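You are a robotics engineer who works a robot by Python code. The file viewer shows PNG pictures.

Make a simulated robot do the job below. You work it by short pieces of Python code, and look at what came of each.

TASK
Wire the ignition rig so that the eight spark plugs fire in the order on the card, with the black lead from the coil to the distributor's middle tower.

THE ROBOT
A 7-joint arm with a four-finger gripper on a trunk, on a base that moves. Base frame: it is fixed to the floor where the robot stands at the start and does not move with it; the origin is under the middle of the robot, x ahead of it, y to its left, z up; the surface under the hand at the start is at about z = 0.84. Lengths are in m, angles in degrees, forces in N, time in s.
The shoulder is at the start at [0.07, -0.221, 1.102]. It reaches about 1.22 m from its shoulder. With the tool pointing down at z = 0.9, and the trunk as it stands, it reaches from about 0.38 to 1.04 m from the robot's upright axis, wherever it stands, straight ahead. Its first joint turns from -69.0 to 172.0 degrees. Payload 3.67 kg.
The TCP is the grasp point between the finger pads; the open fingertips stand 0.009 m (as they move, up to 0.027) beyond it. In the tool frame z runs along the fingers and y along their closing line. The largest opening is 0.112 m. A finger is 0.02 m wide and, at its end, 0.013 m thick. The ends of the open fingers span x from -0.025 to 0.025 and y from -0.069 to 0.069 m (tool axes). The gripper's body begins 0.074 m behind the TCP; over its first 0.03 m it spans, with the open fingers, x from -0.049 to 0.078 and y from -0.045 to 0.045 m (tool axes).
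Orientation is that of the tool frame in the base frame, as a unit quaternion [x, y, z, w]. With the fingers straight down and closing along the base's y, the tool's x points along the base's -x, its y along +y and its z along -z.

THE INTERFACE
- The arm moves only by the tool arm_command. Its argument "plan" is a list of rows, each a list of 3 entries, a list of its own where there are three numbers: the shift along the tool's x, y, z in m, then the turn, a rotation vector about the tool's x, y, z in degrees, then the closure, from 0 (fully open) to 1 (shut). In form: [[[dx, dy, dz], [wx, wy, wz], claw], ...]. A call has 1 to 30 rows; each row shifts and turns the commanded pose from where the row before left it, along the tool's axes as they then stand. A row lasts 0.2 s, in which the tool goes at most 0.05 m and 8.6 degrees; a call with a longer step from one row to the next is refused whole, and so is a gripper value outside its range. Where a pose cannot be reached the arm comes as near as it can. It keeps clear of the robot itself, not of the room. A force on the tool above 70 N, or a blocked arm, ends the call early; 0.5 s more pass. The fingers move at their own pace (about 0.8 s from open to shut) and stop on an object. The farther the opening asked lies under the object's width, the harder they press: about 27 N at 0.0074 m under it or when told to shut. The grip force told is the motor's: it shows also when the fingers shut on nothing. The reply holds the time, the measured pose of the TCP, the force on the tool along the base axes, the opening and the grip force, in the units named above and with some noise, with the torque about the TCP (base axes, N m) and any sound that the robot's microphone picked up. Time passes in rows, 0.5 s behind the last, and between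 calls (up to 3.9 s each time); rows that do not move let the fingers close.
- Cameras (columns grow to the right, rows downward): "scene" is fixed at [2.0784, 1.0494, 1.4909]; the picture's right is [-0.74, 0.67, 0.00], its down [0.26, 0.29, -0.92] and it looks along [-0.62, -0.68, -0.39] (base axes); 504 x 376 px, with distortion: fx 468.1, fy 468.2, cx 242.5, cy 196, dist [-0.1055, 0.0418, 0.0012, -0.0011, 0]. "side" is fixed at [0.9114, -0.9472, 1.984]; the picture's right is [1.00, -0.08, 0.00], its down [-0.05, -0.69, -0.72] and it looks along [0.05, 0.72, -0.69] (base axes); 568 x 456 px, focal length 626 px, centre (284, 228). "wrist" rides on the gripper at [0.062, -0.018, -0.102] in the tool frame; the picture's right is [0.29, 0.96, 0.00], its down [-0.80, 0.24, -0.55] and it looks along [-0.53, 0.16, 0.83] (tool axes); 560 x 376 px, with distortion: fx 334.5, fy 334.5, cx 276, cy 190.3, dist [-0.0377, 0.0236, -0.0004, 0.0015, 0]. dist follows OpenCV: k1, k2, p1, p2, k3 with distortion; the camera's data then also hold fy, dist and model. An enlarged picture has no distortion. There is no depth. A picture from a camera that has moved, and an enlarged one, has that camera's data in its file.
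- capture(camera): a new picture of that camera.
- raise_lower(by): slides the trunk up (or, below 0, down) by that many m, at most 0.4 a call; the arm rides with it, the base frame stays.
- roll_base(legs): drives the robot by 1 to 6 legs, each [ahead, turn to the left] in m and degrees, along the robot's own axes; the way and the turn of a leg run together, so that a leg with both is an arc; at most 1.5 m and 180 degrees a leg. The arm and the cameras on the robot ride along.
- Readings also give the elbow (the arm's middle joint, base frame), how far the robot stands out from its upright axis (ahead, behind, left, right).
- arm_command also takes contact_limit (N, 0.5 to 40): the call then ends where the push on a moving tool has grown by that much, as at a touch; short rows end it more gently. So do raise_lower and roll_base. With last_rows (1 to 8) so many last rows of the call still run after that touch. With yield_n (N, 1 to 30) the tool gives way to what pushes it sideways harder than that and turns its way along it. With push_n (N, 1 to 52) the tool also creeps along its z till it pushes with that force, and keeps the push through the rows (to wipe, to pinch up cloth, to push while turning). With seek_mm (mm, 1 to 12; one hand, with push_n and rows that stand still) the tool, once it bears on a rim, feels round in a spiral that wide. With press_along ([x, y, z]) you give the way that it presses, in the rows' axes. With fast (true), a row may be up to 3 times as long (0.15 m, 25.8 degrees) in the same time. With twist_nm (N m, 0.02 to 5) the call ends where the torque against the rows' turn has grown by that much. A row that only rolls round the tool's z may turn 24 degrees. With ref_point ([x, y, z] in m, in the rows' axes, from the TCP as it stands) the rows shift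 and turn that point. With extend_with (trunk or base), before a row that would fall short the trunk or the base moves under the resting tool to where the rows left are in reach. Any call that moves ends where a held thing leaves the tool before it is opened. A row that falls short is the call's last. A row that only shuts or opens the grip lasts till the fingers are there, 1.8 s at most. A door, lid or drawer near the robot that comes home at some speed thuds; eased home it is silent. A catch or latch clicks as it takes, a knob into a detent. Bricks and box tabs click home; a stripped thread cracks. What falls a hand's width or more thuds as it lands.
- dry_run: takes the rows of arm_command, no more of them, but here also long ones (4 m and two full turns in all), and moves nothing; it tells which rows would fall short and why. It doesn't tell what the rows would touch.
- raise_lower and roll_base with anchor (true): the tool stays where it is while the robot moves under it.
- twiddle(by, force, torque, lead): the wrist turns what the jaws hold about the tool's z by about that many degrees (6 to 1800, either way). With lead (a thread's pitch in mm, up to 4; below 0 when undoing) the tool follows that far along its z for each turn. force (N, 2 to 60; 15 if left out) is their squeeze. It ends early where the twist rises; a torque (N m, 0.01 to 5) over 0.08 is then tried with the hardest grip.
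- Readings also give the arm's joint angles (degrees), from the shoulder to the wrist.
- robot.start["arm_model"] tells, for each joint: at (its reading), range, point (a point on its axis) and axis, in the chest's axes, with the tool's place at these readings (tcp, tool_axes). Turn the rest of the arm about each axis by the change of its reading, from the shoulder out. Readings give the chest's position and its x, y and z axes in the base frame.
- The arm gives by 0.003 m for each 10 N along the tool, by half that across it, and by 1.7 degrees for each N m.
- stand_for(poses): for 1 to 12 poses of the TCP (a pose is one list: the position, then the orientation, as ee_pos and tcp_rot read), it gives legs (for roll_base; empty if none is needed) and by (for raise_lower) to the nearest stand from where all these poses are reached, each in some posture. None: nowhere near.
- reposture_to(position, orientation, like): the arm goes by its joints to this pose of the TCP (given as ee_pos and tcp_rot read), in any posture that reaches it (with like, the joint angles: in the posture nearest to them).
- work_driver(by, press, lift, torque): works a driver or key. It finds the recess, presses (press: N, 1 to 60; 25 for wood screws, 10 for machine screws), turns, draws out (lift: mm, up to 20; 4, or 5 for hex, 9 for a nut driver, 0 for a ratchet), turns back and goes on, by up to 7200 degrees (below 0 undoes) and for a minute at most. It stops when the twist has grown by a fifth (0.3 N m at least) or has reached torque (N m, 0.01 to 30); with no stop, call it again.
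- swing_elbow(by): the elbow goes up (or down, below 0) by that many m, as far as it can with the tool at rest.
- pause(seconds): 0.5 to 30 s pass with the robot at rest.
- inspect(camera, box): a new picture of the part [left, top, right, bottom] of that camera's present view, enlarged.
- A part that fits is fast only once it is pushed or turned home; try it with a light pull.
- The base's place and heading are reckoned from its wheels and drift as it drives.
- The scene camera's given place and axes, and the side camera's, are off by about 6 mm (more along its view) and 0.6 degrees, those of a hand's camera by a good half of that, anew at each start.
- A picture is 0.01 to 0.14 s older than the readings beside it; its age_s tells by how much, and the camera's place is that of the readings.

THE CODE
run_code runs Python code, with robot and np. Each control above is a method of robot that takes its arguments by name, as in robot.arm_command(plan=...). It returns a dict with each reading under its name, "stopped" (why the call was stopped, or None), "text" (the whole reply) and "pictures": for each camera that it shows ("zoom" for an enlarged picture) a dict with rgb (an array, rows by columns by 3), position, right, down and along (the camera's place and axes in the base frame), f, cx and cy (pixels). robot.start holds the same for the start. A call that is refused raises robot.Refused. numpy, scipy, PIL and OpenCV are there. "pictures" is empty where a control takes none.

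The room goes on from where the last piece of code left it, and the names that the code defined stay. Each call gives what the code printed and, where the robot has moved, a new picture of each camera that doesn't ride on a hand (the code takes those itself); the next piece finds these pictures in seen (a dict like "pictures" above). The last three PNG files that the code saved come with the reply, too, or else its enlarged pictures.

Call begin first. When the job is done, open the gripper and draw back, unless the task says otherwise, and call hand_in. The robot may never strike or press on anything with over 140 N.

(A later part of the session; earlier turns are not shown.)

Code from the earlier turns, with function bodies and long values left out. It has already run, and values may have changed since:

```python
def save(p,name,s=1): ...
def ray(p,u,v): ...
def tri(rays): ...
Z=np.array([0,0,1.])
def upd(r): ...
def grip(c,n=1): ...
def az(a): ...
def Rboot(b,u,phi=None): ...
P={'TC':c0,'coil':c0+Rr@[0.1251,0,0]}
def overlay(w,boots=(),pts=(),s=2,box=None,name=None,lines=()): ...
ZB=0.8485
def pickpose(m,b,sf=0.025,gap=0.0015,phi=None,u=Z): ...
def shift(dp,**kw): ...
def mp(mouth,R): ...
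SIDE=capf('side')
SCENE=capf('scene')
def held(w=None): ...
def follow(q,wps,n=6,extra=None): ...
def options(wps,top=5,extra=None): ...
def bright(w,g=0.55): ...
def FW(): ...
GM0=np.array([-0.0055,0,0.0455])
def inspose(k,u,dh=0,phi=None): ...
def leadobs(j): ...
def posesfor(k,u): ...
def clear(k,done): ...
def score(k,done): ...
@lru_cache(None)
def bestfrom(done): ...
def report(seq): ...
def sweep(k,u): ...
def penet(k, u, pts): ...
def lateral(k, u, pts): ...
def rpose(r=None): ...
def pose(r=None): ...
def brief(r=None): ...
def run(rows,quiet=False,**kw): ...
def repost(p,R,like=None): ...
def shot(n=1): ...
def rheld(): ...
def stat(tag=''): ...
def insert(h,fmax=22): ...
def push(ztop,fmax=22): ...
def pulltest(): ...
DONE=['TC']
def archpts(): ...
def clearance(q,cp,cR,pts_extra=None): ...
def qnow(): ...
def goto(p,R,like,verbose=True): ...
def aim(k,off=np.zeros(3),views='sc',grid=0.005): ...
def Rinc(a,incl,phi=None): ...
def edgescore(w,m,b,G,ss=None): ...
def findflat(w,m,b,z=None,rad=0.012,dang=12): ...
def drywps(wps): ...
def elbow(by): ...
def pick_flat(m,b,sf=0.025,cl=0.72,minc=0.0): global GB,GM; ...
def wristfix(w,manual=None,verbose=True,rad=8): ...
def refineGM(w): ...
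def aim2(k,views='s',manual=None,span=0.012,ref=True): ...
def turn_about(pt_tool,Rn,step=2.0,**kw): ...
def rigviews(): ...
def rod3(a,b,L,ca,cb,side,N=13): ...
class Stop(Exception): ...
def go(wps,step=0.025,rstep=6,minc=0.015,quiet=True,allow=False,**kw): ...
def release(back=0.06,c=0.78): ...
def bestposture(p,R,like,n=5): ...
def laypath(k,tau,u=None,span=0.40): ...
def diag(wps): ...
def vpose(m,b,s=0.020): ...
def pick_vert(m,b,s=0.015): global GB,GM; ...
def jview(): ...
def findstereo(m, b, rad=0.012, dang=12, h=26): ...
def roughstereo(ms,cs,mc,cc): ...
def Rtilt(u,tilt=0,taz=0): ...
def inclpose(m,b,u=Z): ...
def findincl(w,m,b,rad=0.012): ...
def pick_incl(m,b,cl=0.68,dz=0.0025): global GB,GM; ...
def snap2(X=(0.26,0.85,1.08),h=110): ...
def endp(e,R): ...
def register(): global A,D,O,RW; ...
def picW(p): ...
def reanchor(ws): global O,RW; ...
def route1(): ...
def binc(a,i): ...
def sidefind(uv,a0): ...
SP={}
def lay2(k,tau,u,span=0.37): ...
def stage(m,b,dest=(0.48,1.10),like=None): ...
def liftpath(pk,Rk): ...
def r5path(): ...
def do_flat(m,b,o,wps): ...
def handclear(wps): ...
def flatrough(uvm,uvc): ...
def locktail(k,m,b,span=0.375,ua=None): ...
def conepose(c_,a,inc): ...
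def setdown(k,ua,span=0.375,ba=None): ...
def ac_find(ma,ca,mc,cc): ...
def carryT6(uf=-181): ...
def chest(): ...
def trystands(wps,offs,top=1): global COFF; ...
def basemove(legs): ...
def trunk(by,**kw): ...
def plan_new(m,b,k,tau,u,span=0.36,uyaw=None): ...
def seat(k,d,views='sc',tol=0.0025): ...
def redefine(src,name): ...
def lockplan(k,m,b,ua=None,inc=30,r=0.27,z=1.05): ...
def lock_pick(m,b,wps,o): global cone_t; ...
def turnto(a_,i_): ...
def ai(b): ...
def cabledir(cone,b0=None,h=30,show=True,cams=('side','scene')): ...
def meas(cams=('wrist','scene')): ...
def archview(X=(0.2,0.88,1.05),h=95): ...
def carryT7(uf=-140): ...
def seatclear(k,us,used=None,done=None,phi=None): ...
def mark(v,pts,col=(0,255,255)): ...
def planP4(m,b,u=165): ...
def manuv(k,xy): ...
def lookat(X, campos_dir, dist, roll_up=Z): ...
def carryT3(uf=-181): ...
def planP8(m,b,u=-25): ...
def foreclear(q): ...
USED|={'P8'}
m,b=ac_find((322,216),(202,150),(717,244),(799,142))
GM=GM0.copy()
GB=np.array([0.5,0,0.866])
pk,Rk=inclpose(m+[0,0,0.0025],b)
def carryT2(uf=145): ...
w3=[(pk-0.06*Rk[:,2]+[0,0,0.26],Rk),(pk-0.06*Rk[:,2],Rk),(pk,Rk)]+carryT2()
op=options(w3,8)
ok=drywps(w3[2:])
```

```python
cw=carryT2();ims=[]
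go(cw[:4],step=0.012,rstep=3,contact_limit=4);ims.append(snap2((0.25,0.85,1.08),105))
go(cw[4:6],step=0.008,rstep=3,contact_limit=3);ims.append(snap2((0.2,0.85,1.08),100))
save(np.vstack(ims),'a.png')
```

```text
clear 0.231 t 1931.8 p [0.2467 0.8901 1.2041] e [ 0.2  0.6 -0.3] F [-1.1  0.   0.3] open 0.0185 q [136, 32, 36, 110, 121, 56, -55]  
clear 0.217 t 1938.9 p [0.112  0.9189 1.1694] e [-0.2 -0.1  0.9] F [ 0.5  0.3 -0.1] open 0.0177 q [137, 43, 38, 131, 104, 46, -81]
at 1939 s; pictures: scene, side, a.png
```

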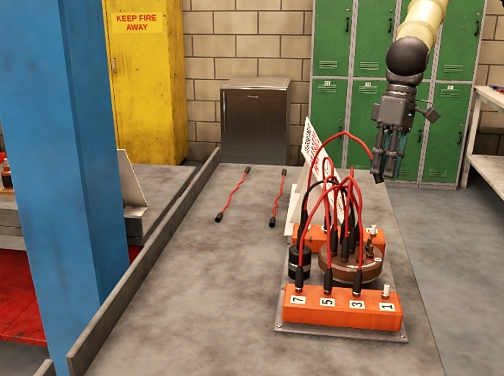

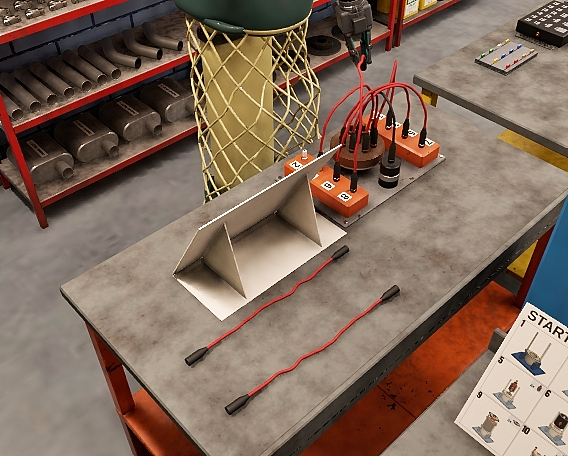

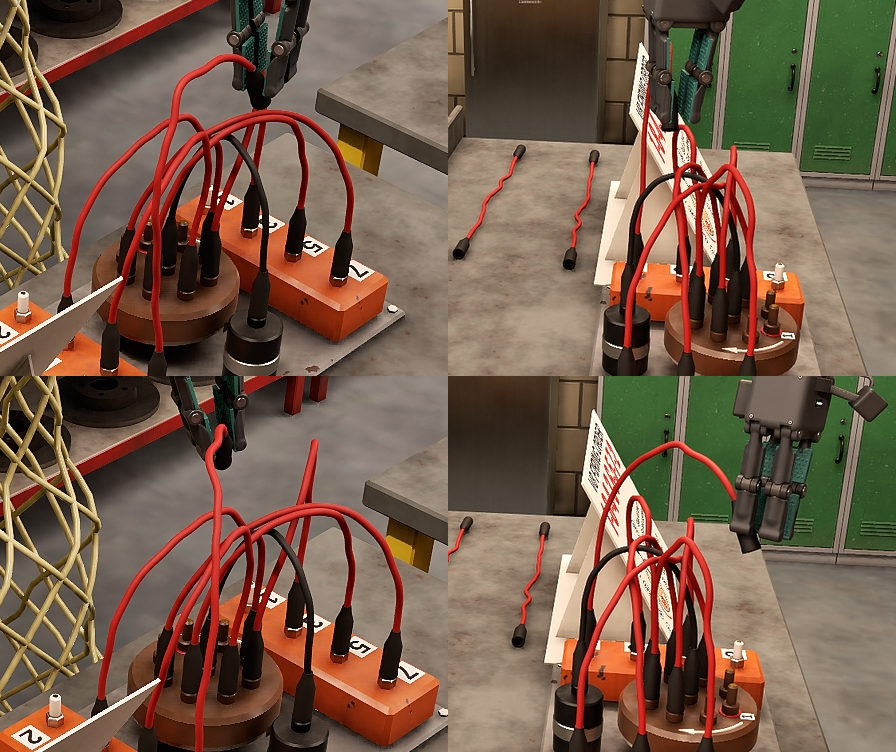

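```python
ims=[]
go(cw[6:7],step=0.006,rstep=2,contact_limit=3);ims.append(snap2((0.2,0.85,1.06),90))
go(cw[7:8],step=0.005,rstep=2,contact_limit=3);ims.append(snap2((0.2,0.85,1.06),90))
save(np.vstack(ims),'b.png')
d=aim2('T2','c',span=0.010);print(d)
```

```text
clear 0.155 t 1942.6 p [0.1089 0.9359 1.0908] e [ 0.6 -0.4 -0.2] F [ 0.5  0.3 -0.6] open 0.0177 q [132, 27, 34, 135, 76, 48, -47]  
clear 0.107 t 1945.9 p [0.1263 0.937  1.0261] e [-0.3  0.7  0.7] F [-0.6 -0.4 -0.4] open 0.0177 q [124, 16, 32, 132, 64, 59, -29]  
wrist fix mm [ 3.1 -0.1  0.5] {'T1': [0.0, -0.0], 'T2': [-0.1, 0.3], 'T8': [0.0, -0.2]}
in-hand shift along, side mm 0.4 -0.6 score 0.23
wrist-only mm [ 2.7 -0.4 30.3] | joint [ 7.6 -1.6 23.2] adj [ 8.  1. -3.] score 0.15
[ 0.0076 -0.0016  0.0232]
at 1946 s; pictures: scene, side, b.png, a.png
```

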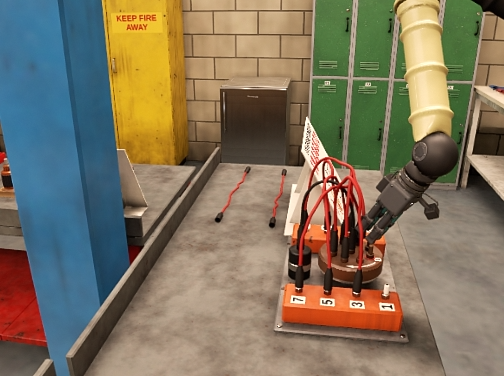

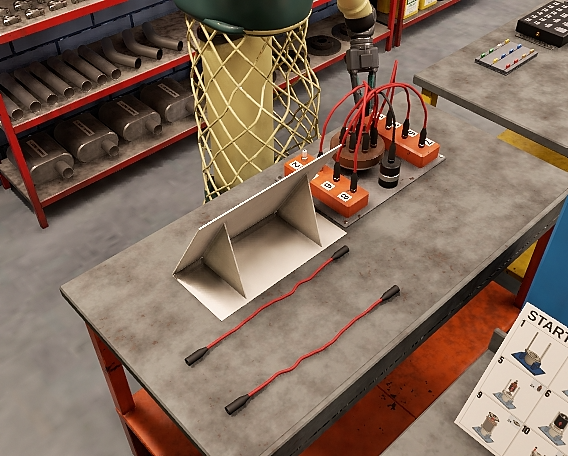

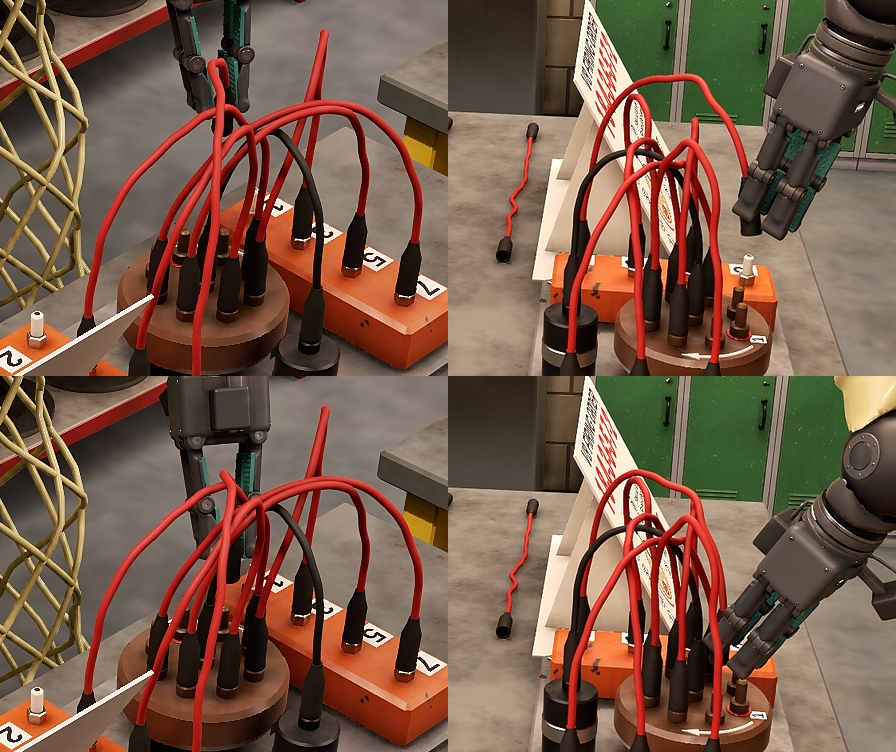

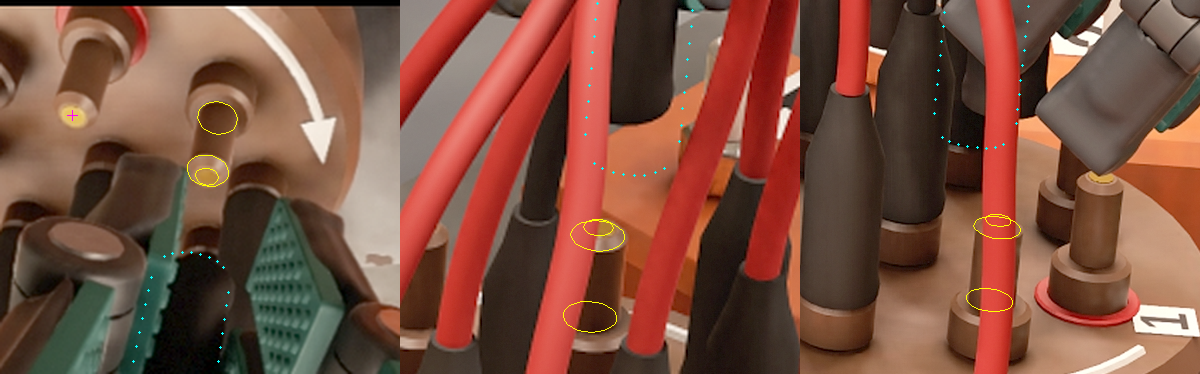

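```python
d=aim2('T2','s',span=0.008);print(d)
```

```text
wrist fix mm [3.  0.  0.7] {'T1': [0.0, -0.0], 'T2': [-0.1, 0.3], 'T8': [0.0, -0.2]}
in-hand shift along, side mm 1.0 -0.6 score 0.23
wrist-only mm [ 2.6 -0.3 29.9] | joint [ 3.1  1.  32. ] adj [-1.5  1.5  1.5] score 0.28
[0.0031 0.001  0.032 ]
at 1947 s; pictures: scene, side, a.png
```

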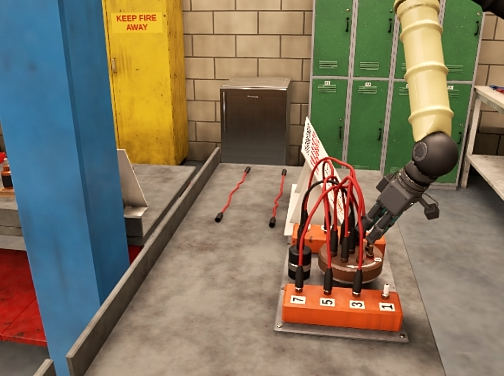

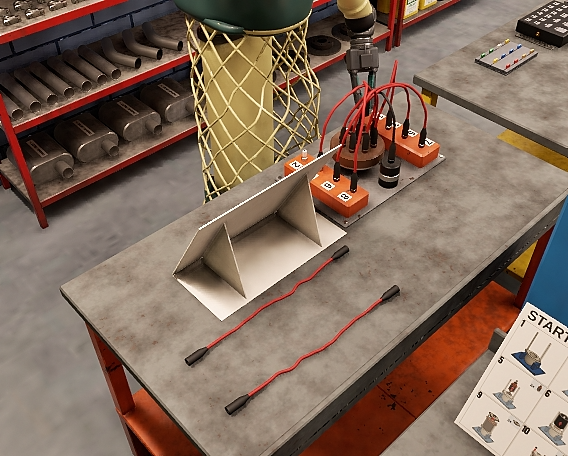

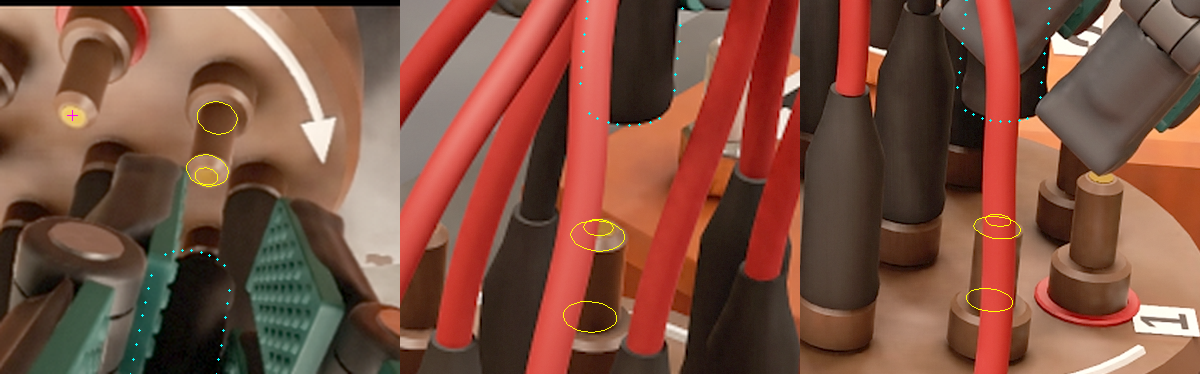

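```python
r=shift([-0.0023,-0.0012,0],step=0.003,contact_limit=3,quiet=True)
r=shift([0,0,0.009-d[2]],step=0.004,contact_limit=3,quiet=True);print(r['stopped'],FW())
d=aim2('T2','sc',span=0.004,ref=False);print(d)
```

```text
None [-0.5624 -0.0607  0.1   ]
wrist fix mm [3.2 0.2 0.3] {'T1': [-0.0, 0.1], 'T8': [0.0, -0.1]}
wrist-only mm [ 1.1 -0.9  7.7] | joint [-0.6 -1.1  8.5] adj [-1.5 -1.   0. ] score 0.45
[-0.0006 -0.0011  0.0085]
at 1950 s; pictures: scene, side, a.png
```

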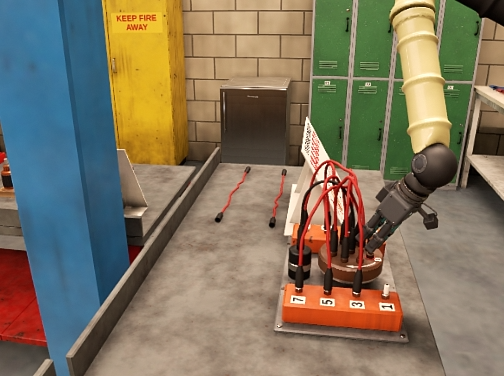

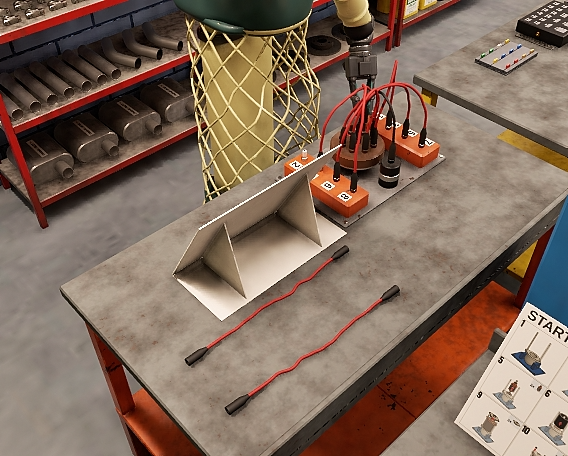

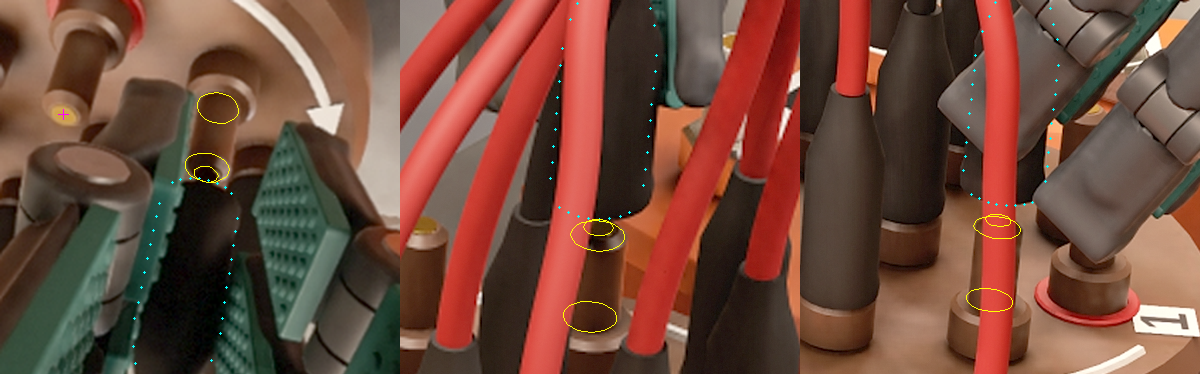

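```python
shift([0.0003,0.0005,0],quiet=True)
ok=insert(d[2])
if ok: print('holds',pulltest())
save(snap2((0.2,0.85,1.03),80),'b.png')
```

```text
entry mouth [0.1472 0.9212 0.9557] F [ 0.5 -1.   1. ] open 0.0177  
heard snap
4:-1,0,1 8:-0,1,2 7:-0,-3,4 8:0,0,5 12:-0,1,4 14:-2,0,4 15:1,-1,6 15:-1,-1,8 16:3,-1,11 18:0,-3,14 21:0,-2,11 SNAP
pull [(-0.0, 4.0), (0.0, -1.9), (0.0, -0.1), (-0.0, -4.5)]
holds True
at 1963 s; pictures: scene, side, b.png
```

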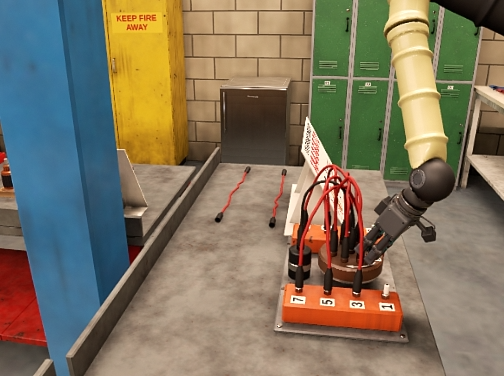

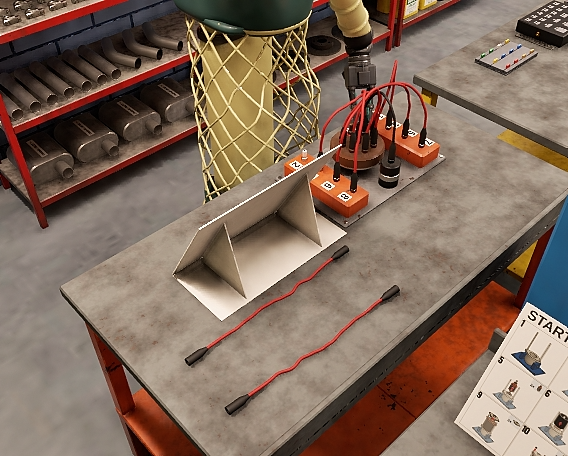

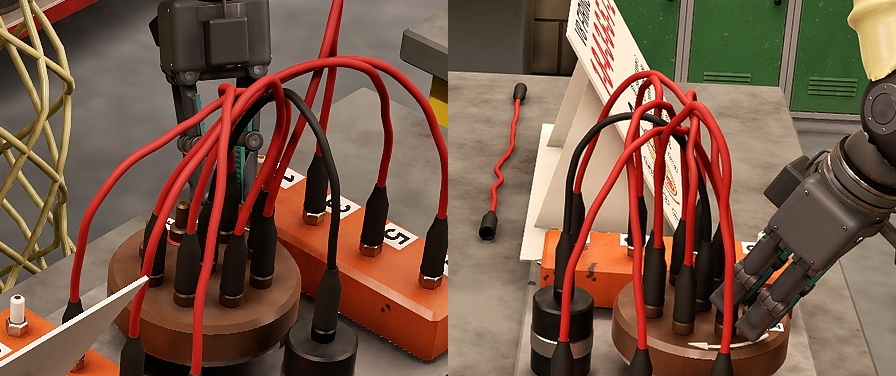

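```python
release(0.075,0.785)
USED|={'T2'};DONE.append('T2')
p,R=pose()
wp=[(p+[-0.015,0.01,0.06],R),(p+[0.01,0.02,0.24],Rboot(-Z,az(145),5))]
handclear(wp);assert drywps(wp)
go(wp,step=0.012,contact_limit=3)
archview((0.2,0.86,1.03))
```

```text
open mouth [0.1464 0.9216 0.9378] F [-0.   0.3 -0.3] open 0.0235  
back mouth [0.1166 0.9425 1.0038] F [-0.3  0.6 -0.9] open 0.0235  
hand to arches mm [32, 46]
dry: 3 every row is in reach
clear 0.31 t 1978.4 p [0.105  0.9772 1.2809] e [ 0.6 -0.2  0.6] F [-0.1 -0.2  0.7] open 0.0235 q [141, 34, 51, 126, 117, 66, -74]
at 1978 s; pictures: scene, side, b.png
```

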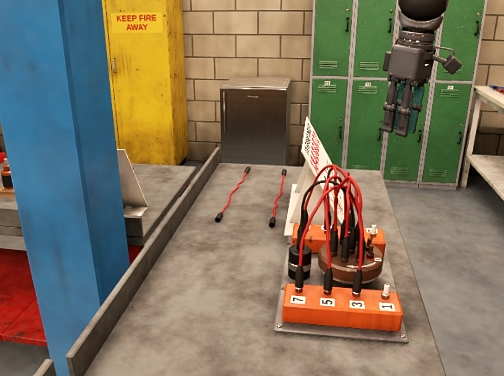

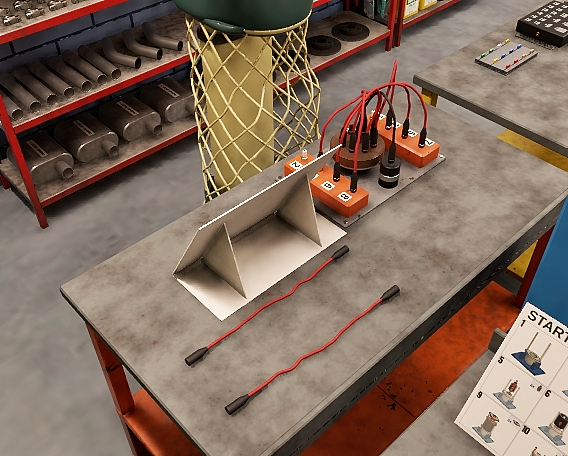

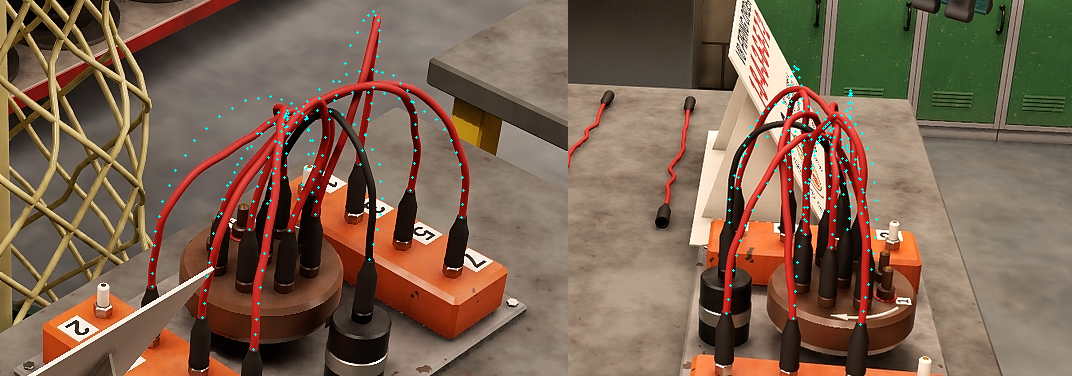

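```python
basemove([[0.11,0]])
pk,Rk=vpose(*SP['r3']);md=np.array([0.47,1.10,ZB]);pd,Rd=vpose(md,az(90))
wp=[(pk+[0.03,0.03,0.40],Rk),(pk+[0,0,0.06],Rk),(pk,Rk),(pk+[0.01,0.05,0.04],Rk),(pd+[0,-0.1,0.04],Rd),(pd,Rd)]
op=options(wp,5)
```

```text
None [-0.349  1.073  1.356]
t 1980.0 p [0.2183 0.9759 1.2795] e [0. 0. 0.] F [ 0.2  0.4 -0.8] open 0.0235 q [141, 34, 51, 126, 117, 66, -74]  
0.077 25 [121.  33.  36.  55. -48. -79.  97.] -> [102.   2.  33.  77. -54. -42. 140.]
0.076 26 [120.  33.  37.  55. 131.  79. -83.] -> [102.   3.  34.  77. 125.  42. -39.]
0.067 31 [117.  36.  46.  55. 124.  82. -81.] -> [ 98.   8.  42.  77. 114.  48. -35.]
0.065 26 [117.  37.  47.  55. -58. -83. 100.] -> [ 97.   8.  43.  77. -68. -49. 146.]
0.094 14 [125.  24.  14.  55. -27. -73.  88.] -> [107.  -9.  16.  77. -24. -33. 123.]
at 1980 s; pictures: scene, side
```

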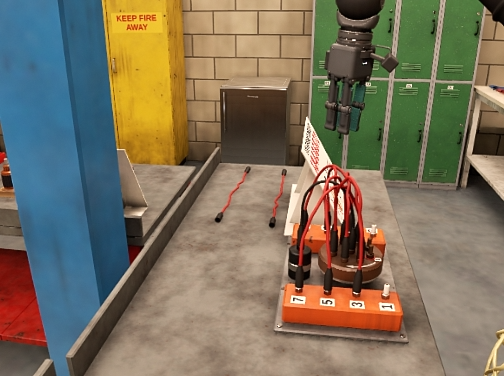

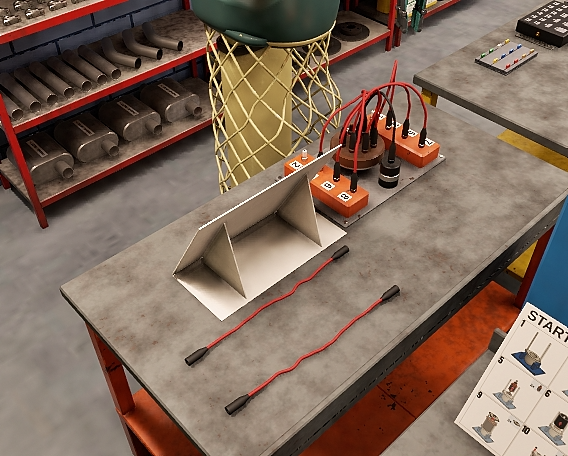

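```python
m,b=stage(*SP['r3'],dest=(0.47,1.13))
GM=GM0.copy();GB=np.array([0.5,0,0.866])
pk,Rk=pickpose(m,b)
def planHigh(m,b,zh=1.47):
    pk,Rk=pickpose(m,b);a0=ai(b)[0]
    return [(pk+[0,0,0.42],Rk),(pk,Rk)]+liftpath(pk,Rk)+[mp([0.45,0.98,1.36],Rinc(a0,45)),mp([0.44,0.98,1.40],Rtilt(90)),mp([0.36,0.95,zh],Rtilt(90))]
wA=planHigh(m,b);op=options(wA,4)
def planT8(u=168,zh=1.47):
    return [mp([0.11,0.95,zh],Rtilt(90)),mp([0.06,0.80,zh],Rtilt(88)),mp([0.06,0.68,1.40],Rtilt(88)),mp([0.06,0.67,1.2],Rtilt(88)),mp([0.06,0.67,1.09],Rtilt(88)),mp([0.06,0.71,1.04],Rtilt(115)),mp([0.08,0.80,1.005],Rtilt(u-8)),mp(P['T8']+Z*0.03,Rtilt(u)),inspose('T8',u)]
wB=planT8();res=trystands(wB,[(-0.2,0,0),(-0.25,0,0),(-0.3,0,0)],3)
```

```text
0.076 24 [120.  33.  37.  55. 131.  79. -83.] -> [101.   1.  34.  75. 125.  43. -38.]
0.077 23 [121.  33.  36.  55. -48. -79.  97.] -> [101.   0.  34.  75. -53. -42. 141.]
joint path clearance 0.091 zmin 1.267 q [120.  33.  37.  54. 132.  79. -84.]
t 1984.8 p [0.592  0.5896 1.2675] e [ 0.9 -0.5  0. ] F [ 0.3  0.5 -0.3] open 0.0336 q [119, 34, 40, 54, 129, 80, -83]  
clear 0.114 t 1988.1 p [0.5601 0.561  0.9274] e [-0.8  0.7 -0.1] F [ 0.2 -0.3 -1.1] open 0.0336 q [98, 36, 38, 56, 126, 58, -83]  
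flat boot [0.5524 0.5847 0.8485] az 86.8 score 0.37
clear 0.085 t 1990.8 p [0.5517 0.5703 0.8871] e [ 0.1  0.4 -0.3] F [ 0.7 -0.3  0.4] open 0.0336 q [95, 36, 39, 56, 126, 55, -81]  
flat boot [0.5521 0.584  0.8485] az 86.9 score 0.37
t 1993.7 p [0.5517 0.5698 0.867 ] e [ 0.4  0.7 -0. ] F [-0.6 -0.4  1. ] open 0.0336 q [94, 35, 38, 54, 127, 54, -82]  stopped in row 6: the force on the tool changed by as much as was asked; the commanded pose now lies on the row's line, as far along as the tool got
tip z 0.84
open 0.0185
clear 0.134 t 2005.8 p [0.4701 1.1146 0.8775] e [ 0.1 -0.5  1.6] F [ 0.3 -0.3  0. ] open 0.0185 q [100, 2, 38, 74, 122, 46, -37]  
t 2007.6 p [0.4703 1.1166 0.8675] e [0.3 1.5 0. ] F [ 1.1 -0.1  0.6] open 0.0185 q [100, 2, 37, 74, 122, 45, -37]  stopped in row 7: the force on the tool changed by as much as was asked; the commanded pose now lies on the row's line, as far along as the tool got
clear 0.154 t 2011.3 p [0.4706 1.1139 0.9102] e [ 0.4 -0.9  1.4] F [-0.7  0.3  0.9] open 0.0318 q [103, 3, 39, 76, 122, 47, -36]  
flat boot [0.4684 1.1308 0.8485] az 92.0 score 0.44
clear 0.333 t 2014.6 p [0.4521 1.1155 1.2087] e [ 1.6  0.6 -0.1] F [ 0.1 -0.8  0.9] open 0.0318 q [124, 10, 47, 86, 131, 63, -38]  
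0.077 3 [135.   6.  13.  89.  57. -60.  56.] -> [163. -18.   9.  89. -16. -78. 107.]
0.072 3 [132.  14.  23.  89.  44. -53.  63.] -> [163. -18.   9.  89. -16. -78. 107.]
0.059 3 [129.  20.  32.  89.  32. -48.  71.] -> [163. -18.   9.  89. -16. -78. 107.]
0.045 6 [124.  26.  41.  89.  19. -45.  80.] -> [162. -15.  12.  89. -19. -78. 110.]
(-0.2, 0, 0) [(0.148, 9, [145, 19, 56, 96, 124, 104, -35]), (0.148, 9, [146, 18, 54, 96, -55, -103, 144]), (0.148, 7, [155, 10, 41, 96, 134, 93, -44])]
(-0.25, 0, 0) [(0.148, 14, [145, 14, 50, 89, -55, -101, 138]), (0.148, 12, [151, 9, 40, 89, 132, 94, -47]), (0.148, 10, [142, 16, 55, 89, 121, 104, -39])]
(-0.3, 0, 0) [(0.148, 16, [147, 7, 40, 81, 131, 95, -50]), (0.148, 14, [141, 12, 49, 81, -57, -102, 134]), (0.148, 13, [150, 2, 33, 81, -43, -91, 126])]
at 2015 s; pictures: scene, side
```

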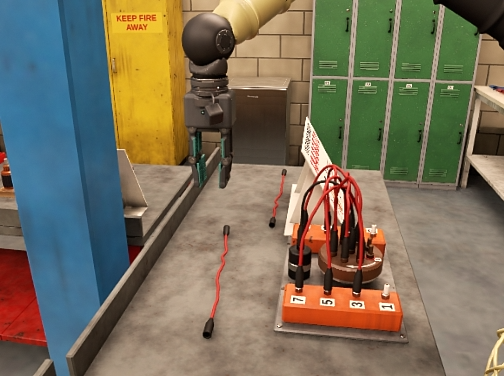

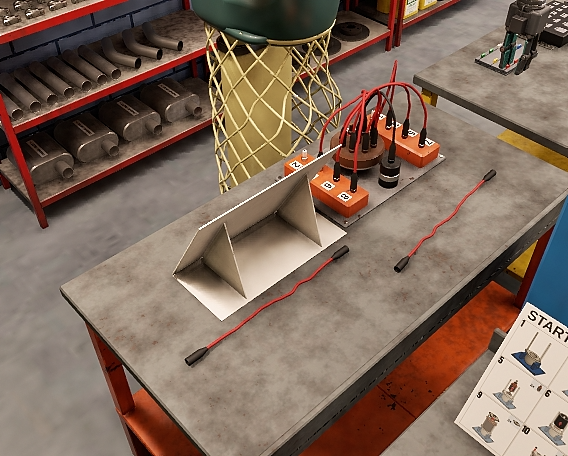

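```python
o=op[1]
COFF=np.array([-0.25,0,0])
try:
    f=follow(o[3][-1],wB);print(f[:2]);print(np.array(f[2]).astype(int))
finally: COFF=np.zeros(3)
handclear(wB[3:])
do_flat(m,b,o,wA)
```

```text
(np.float64(0.14754590480308943), np.float64(3.0))
[[ 163  -17    9   89  -16  -78  107]
 [ 167    0   11  101  -33  -75  113]
 [ 165    6    2  107  -41  -66  112]
 [ 151    3   -2  114  -48  -46  125]
 [ 140    0   -4  115  -51  -36  133]
 [ 136  -15  -11  123  -72   -9  140]
 [ 135    7    4  129 -145  -27  160]
 [ 132    3    7  123 -146  -25  157]
 [ 126    5    8  121 -149  -29  158]]
hand to arches mm [56, 72, 68, 53, 20, 19]
joint path clearance 0.212 zmin 1.208 q [132.  14.  23.  89.  44. -53.  63.]
t 2018.6 p [0.469  1.0942 1.2943] e [-0.6 -0.7 -1.3] F [-0.7  0.1 -0.1] open 0.0318 q [132, 14, 24, 89, 44, -52, 63]  
clear 0.098 t 2022.7 p [0.4691 1.0948 0.934 ] e [-0.4 -0.2 -1.3] F [-0.8 -0.2 -0.1] open 0.0318 q [100, 14, 28, 78, 44, -44, 43]  
dry: 12 every row is in reach
flat boot [0.4697 1.1315 0.8485] az 91.8 score 0.45
clear 0.08 t 2025.4 p [0.4715 1.0954 0.8955] e [ 0.6 -0.1 -0.1] F [-0.1  0.3 -0.4] open 0.0318 q [96, 14, 28, 74, 44, -45, 42]  
flat boot [0.4696 1.1311 0.8485] az 91.6 score 0.43
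clear 0.074 t 2026.8 p [0.4712 1.0951 0.8851] e [ 0.6 -0.1  0.4] F [-1.2  0.2  0.4] open 0.0318 q [95, 14, 28, 73, 44, -44, 42]  
flat boot [0.469  1.1315 0.8485] az 91.7 score 0.41
t 2029.5 p [0.4709 1.0947 0.8753] e [ 0.9 -0.9  0. ] F [-0.3 -0.2  1.1] open 0.0318 q [94, 14, 29, 72, 44, -44, 42]  stopped in row 6: the force on the tool changed by as much as was asked; the commanded pose now lies on the row's line, as far along as the tool got
flat boot [0.4692 1.1311 0.8493] az 91.9 score 0.41
corner z 0.8413 F 1.8 in tool [-0.0058  0.0002  0.0443]
GM [-0.0058  0.      0.0443] open 0.0181
at 2033 s; pictures: scene, side, a.png
```

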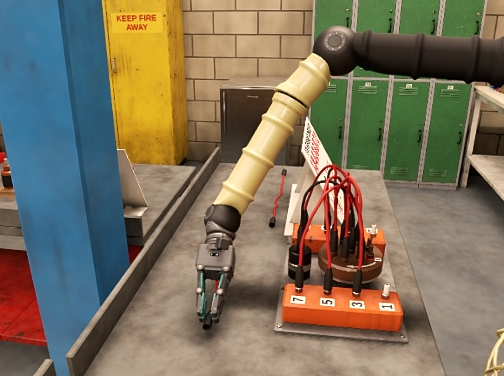

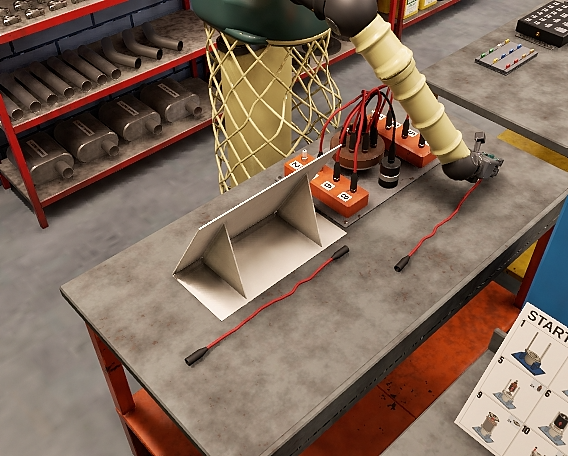

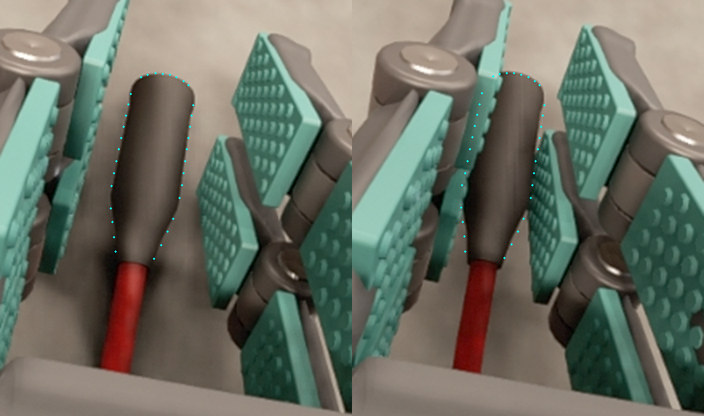

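```python
wA=planHigh(m,b)
go(wA[2:],step=0.02,rstep=4,contact_limit=4);upd(robot.pause(seconds=1.5))
save(snap2((0.33,0.83,1.22),150),'a.png')
```

```text
clear 0.454 t 2069.5 p [0.36   0.978  1.5064] e [-0.   0.7  0.7] F [ 0.4  0.5 -0.2] open 0.0181 q [158, -3, 25, 89, -34, -85, 122]
at 2071 s; pictures: scene, side, a.png
```

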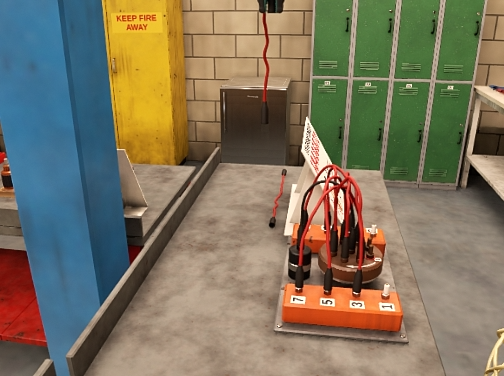

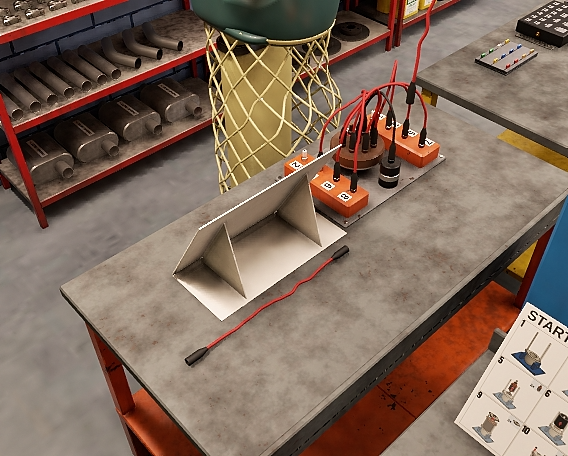

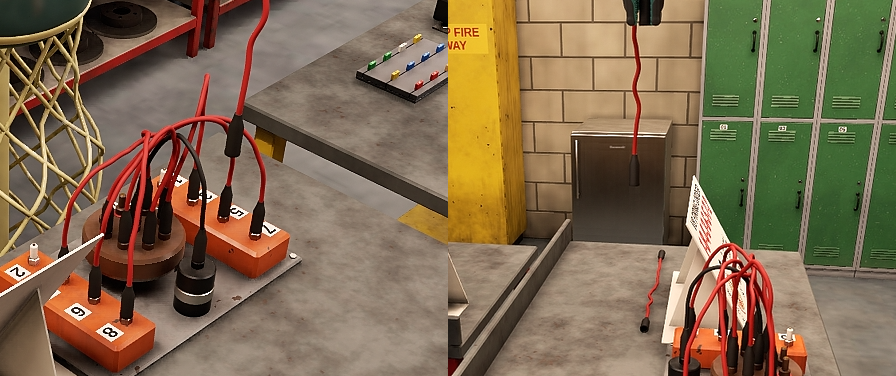

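```python
tl,e=tri([ray(SIDE,409,103),ray(SCENE,265.5,124)]);print(tl,e,tl-held()[0])
assert tl[2]>1.18
basemove([[-0.25,0]]);upd(robot.pause(seconds=2))
wB=planT8();f=follow(qnow(),wB);print(f[:2]);print(np.array(f[2]).astype(int));print(drywps(wB))
```

```text
[0.3941 0.7633 1.2115] [0.0011826563039198134, 0.0011826563039200328] [ 0.0341 -0.1868 -0.2587]
None [-0.604  1.078  1.363]
t 2073.6 p [0.1106 0.9819 1.5024] e [0. 0. 0.] F [ 0.5  0.2 -0.4] open 0.0181 q [158, -3, 25, 89, -34, -85, 122]  
(np.float64(0.14756048014230055), np.float64(5.371187642584857))
[[ 157   -2   25   89  -35  -85  122]
 [ 165    8   17  101  -41  -80  119]
 [ 163   15    9  106  -50  -72  118]
 [ 150   13    5  114  -58  -54  132]
 [ 140   10    3  114  -64  -45  141]
 [ 138    2    0  122  -90  -28  148]
 [ 135    9    5  128 -143  -29  155]
 [ 131    5    8  123 -144  -26  152]
 [ 125    7   10  120 -147  -30  154]]
dry: 12 every row is in reach
True
at 2076 s; pictures: scene, side
```

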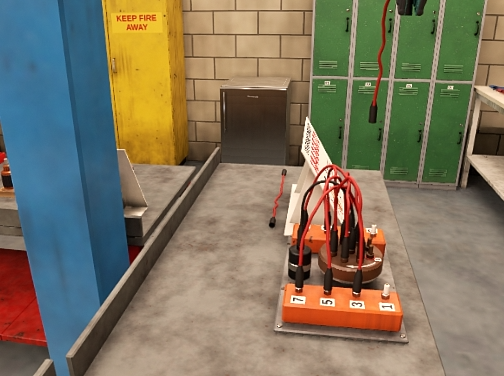

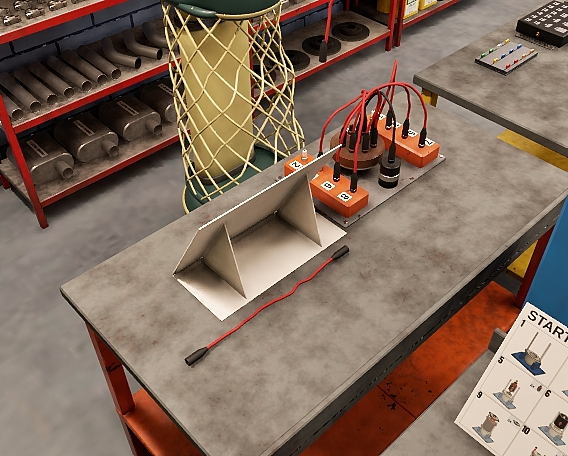

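```python
def planT8(u=168,zh=1.47):
    return [mp([0.04,0.80,zh],Rtilt(88)),mp([0.04,0.67,1.40],Rtilt(88)),mp([0.04,0.66,1.2],Rtilt(88)),mp([0.04,0.66,1.095],Rtilt(88)),mp([0.05,0.70,1.04],Rtilt(112)),mp([0.08,0.80,1.0],Rtilt(u-8)),mp(P['T8']+Z*0.03,Rtilt(u)),inspose('T8',u)]
wB=planT8();assert drywps(wB);ims=[]
go(wB[:3],step=0.02,rstep=4,contact_limit=4);upd(robot.pause(seconds=1))
go(wB[3:5],step=0.01,rstep=3,contact_limit=4);ims.append(snap2((0.08,0.62,0.98),110))
go(wB[5:7],step=0.008,rstep=3,contact_limit=3);ims.append(snap2((0.1,0.7,0.98),110))
save(np.vstack(ims),'b.png')
d=aim2('T8','c',span=0.008);print(d)
```

```text
dry: 11 every row is in reach
!! pose off by [-0.0038  0.0019  0.0029]
clear 0.249 t 2101.8 p [0.0435 0.6857 1.2373] e [ 2.  -1.2  1.5] F [ 0.3  0.3 -0.3] open 0.0181 q [152, 14, 3, 116, -60, -52, 133]  
clear 0.172 t 2111.3 p [0.0417 0.7248 1.0753] e [ 1.5 -0.3 -0.1] F [ 0.2 -0.4  0.2] open 0.0181 q [138, 5, 0, 122, -89, -30, 149]  
clear 0.164 t 2119.2 p [0.096  0.8642 1.0237] e [ 0.8 -0.3 -0.8] F [-0.9 -0.6 -0.5] open 0.0181 q [130, 11, 12, 123, -137, -30, 141]  
wrist fix mm [ 2.2 -3.3  1.4] {'T1': [-0.0, 0.0]}
in-hand shift along, side mm 0.6 0.6 score 0.62
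wrist-only mm [ 2.5 -2.9 30.6] | joint [ 2.9 -2.9 30.4] adj [0.5 0.  0. ] score 0.51
[ 0.0029 -0.0029  0.0304]
at 2120 s; pictures: scene, side, b.png, a.png
```

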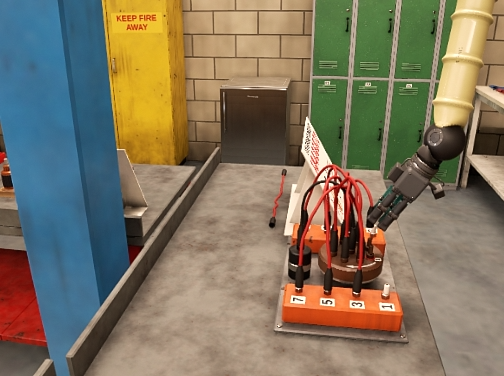

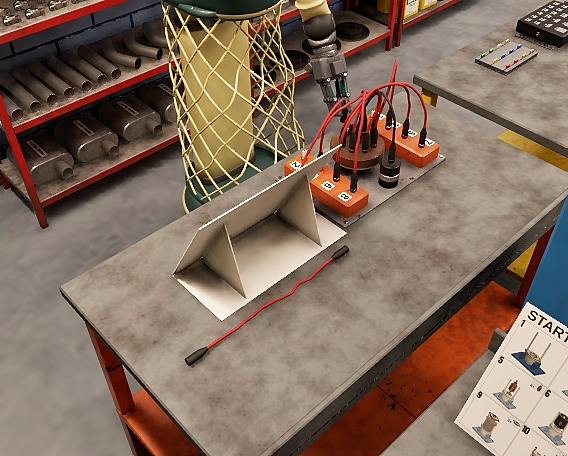

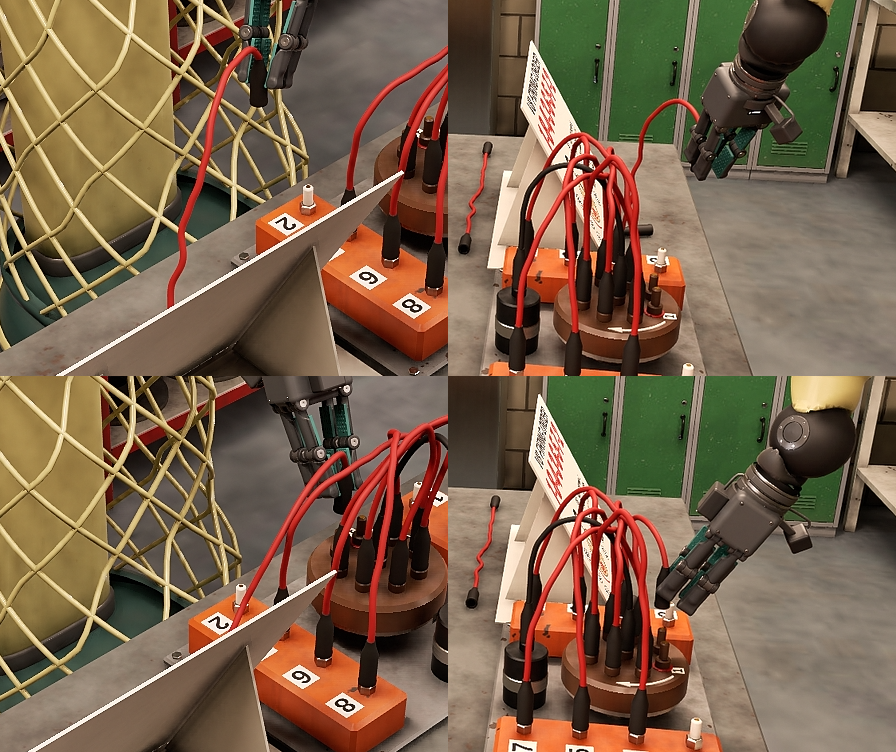

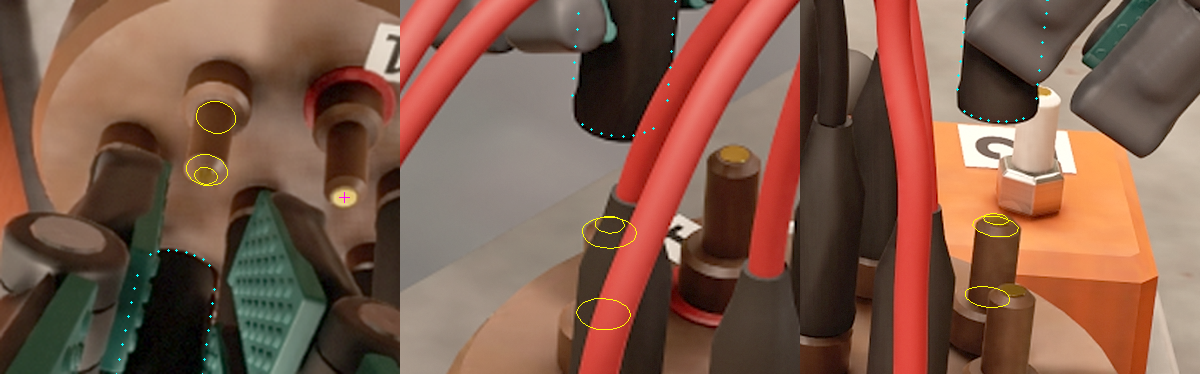

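```python
r=shift([-0.0031,0.0026,0],step=0.003,contact_limit=3,quiet=True)
r=shift([0,0,0.009-d[2]],step=0.004,contact_limit=3,quiet=True);print(r['stopped'],FW())
d=aim2('T8','c',span=0.005);print(d)
```

```text
None [ 0.3611  0.608  -0.2   ]
no tips
in-hand shift along, side mm 1.0 -1.0 score 0.42
wrist-only mm [-0.8 -2.2  8.7] | joint [-0.2 -1.7  7.7] adj [ 1.   0.5 -0.5] score 0.51
[-0.0002 -0.0017  0.0077]
at 2123 s; pictures: scene, side, a.png
```

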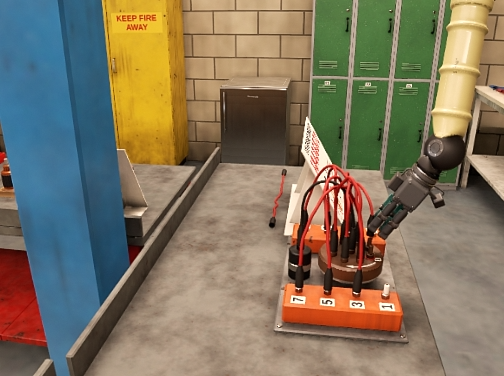

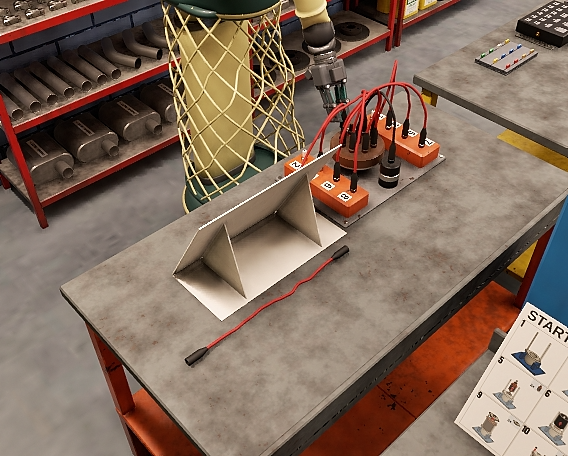

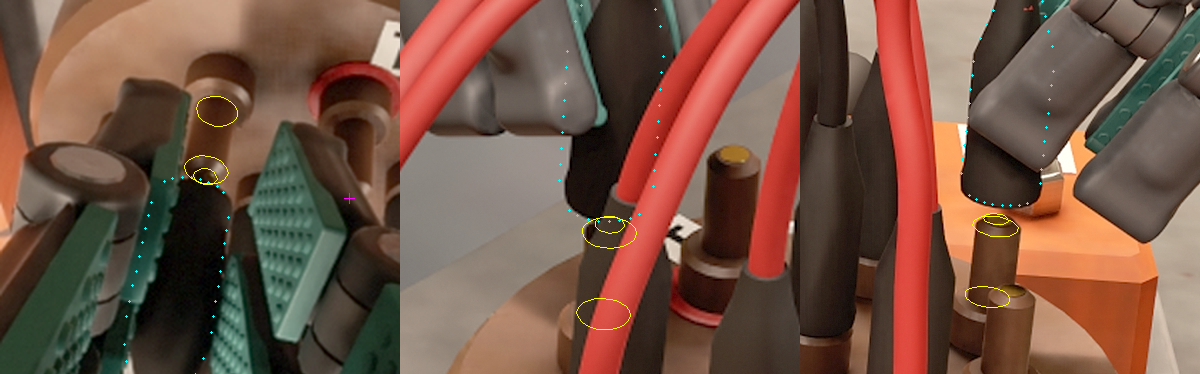

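```python
shift([-0.0002,0.0005,0],quiet=True)
ok=insert(d[2])
if ok: print('holds',pulltest())
save(snap2((0.12,0.76,0.98),80),'b.png')
```

```text
entry mouth [0.1177 0.861  0.9555] F [ 0.   0.5 -1. ] open 0.0181  
heard snap
5:0,1,0 7:-0,2,1 8:-1,1,2 9:0,-0,5 12:-0,1,3 13:-1,3,3 15:-3,2,2 17:-3,2,6 16:-2,0,9 16:-2,-1,11 20:-3,-1,8 22:-3,1,10 SNAP
pull [(-0.2, 1.2), (-0.1, 0.3), (-0.2, -1.8), (-0.2, -0.9), (-0.1, -6.2)]
holds True
at 2138 s; pictures: scene, side, b.png
```

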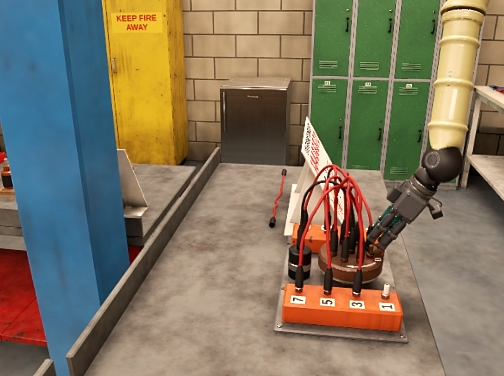

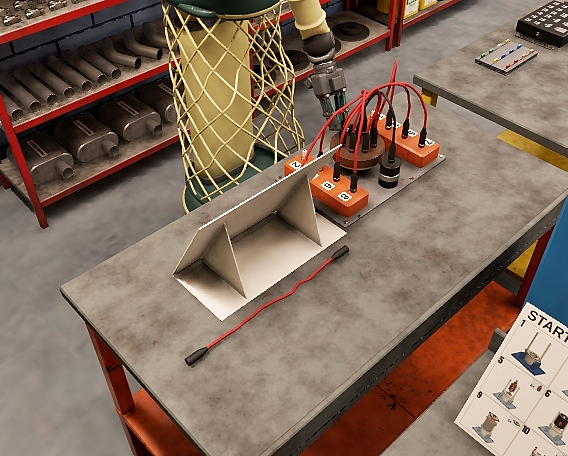

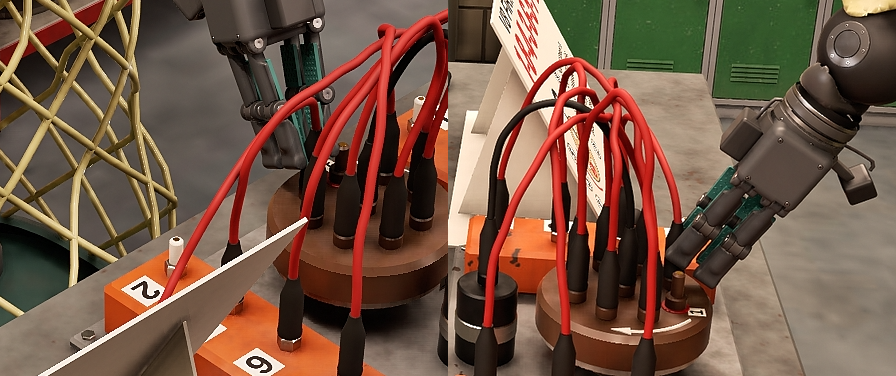

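```python
release(0.075,0.78);USED|={'T8'}
p,R=pose();wp=[(p+[-0.03,0.01,0.06],R),(p+[-0.03,0.0,0.22],R)]
assert drywps(wp);go(wp,step=0.012,contact_limit=3)
GM=GM0.copy();GB=np.array([0.5,0,0.866])
mt=np.array([0.085,0.53,ZB]);w2,_=lockplan('T8',mt,az(-110),ua=-100,r=0.27,z=1.07);op=options(w2,3)
grip(0.5)
goto(*w2[0],op[0][2])
pk,Rk=w2[2];go([(pk+[-0.02,-0.04,0.19],Rk)],step=0.02,contact_limit=4)
w=shot();save(overlay(bright(w,0.8),[(mt,az(-110))],s=1.6),'a.png')
```

```text
open mouth [0.1197 0.8612 0.94  ] F [-0.1  0.8  0. ] open 0.0245  
back mouth [0.0843 0.8684 1.0046] F [0.4 0.5 0.3] open 0.0245  
dry: 3 every row is in reach
clear 0.341 t 2153.4 p [0.0262 0.8738 1.2585] e [ 0.3 -0.8 -0.6] F [ 0.4 -0.3  0.2] open 0.0245 q [149, 37, 33, 133, -98, -52, 97]  
0.03 28 [145.  66.  32. 103. -72. -81. -46.] -> [109.  62.  31.  94. -82. -48. -56.]
0.03 33 [138.  69.  43. 103. -76. -86. -44.] -> [105.  64.  38.  94. -85. -51. -56.]
0.03 30 [132.  71.  51. 103. -78. -89. -44.] -> [101.  66.  44.  94. -87. -54. -56.]
joint path clearance 0.142 zmin 1.247 q [145.  66.  32. 103. -72. -81. -46.]
t 2159.0 p [0.0616 0.5492 1.2465] e [-0.2  0.4 -1. ] F [0.6 0.1 0.5] open 0.0558 q [147, 64, 29, 103, -70, -79, -47]  
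clear 0.132 t 2167.2 p [0.0714 0.509  1.0575] e [-0.4  0.2 -0. ] F [-0.2  0.2  1.5] open 0.0558 q [131, 65, 26, 99, -76, -63, -49]
at 2168 s; pictures: scene, side, a.png
```

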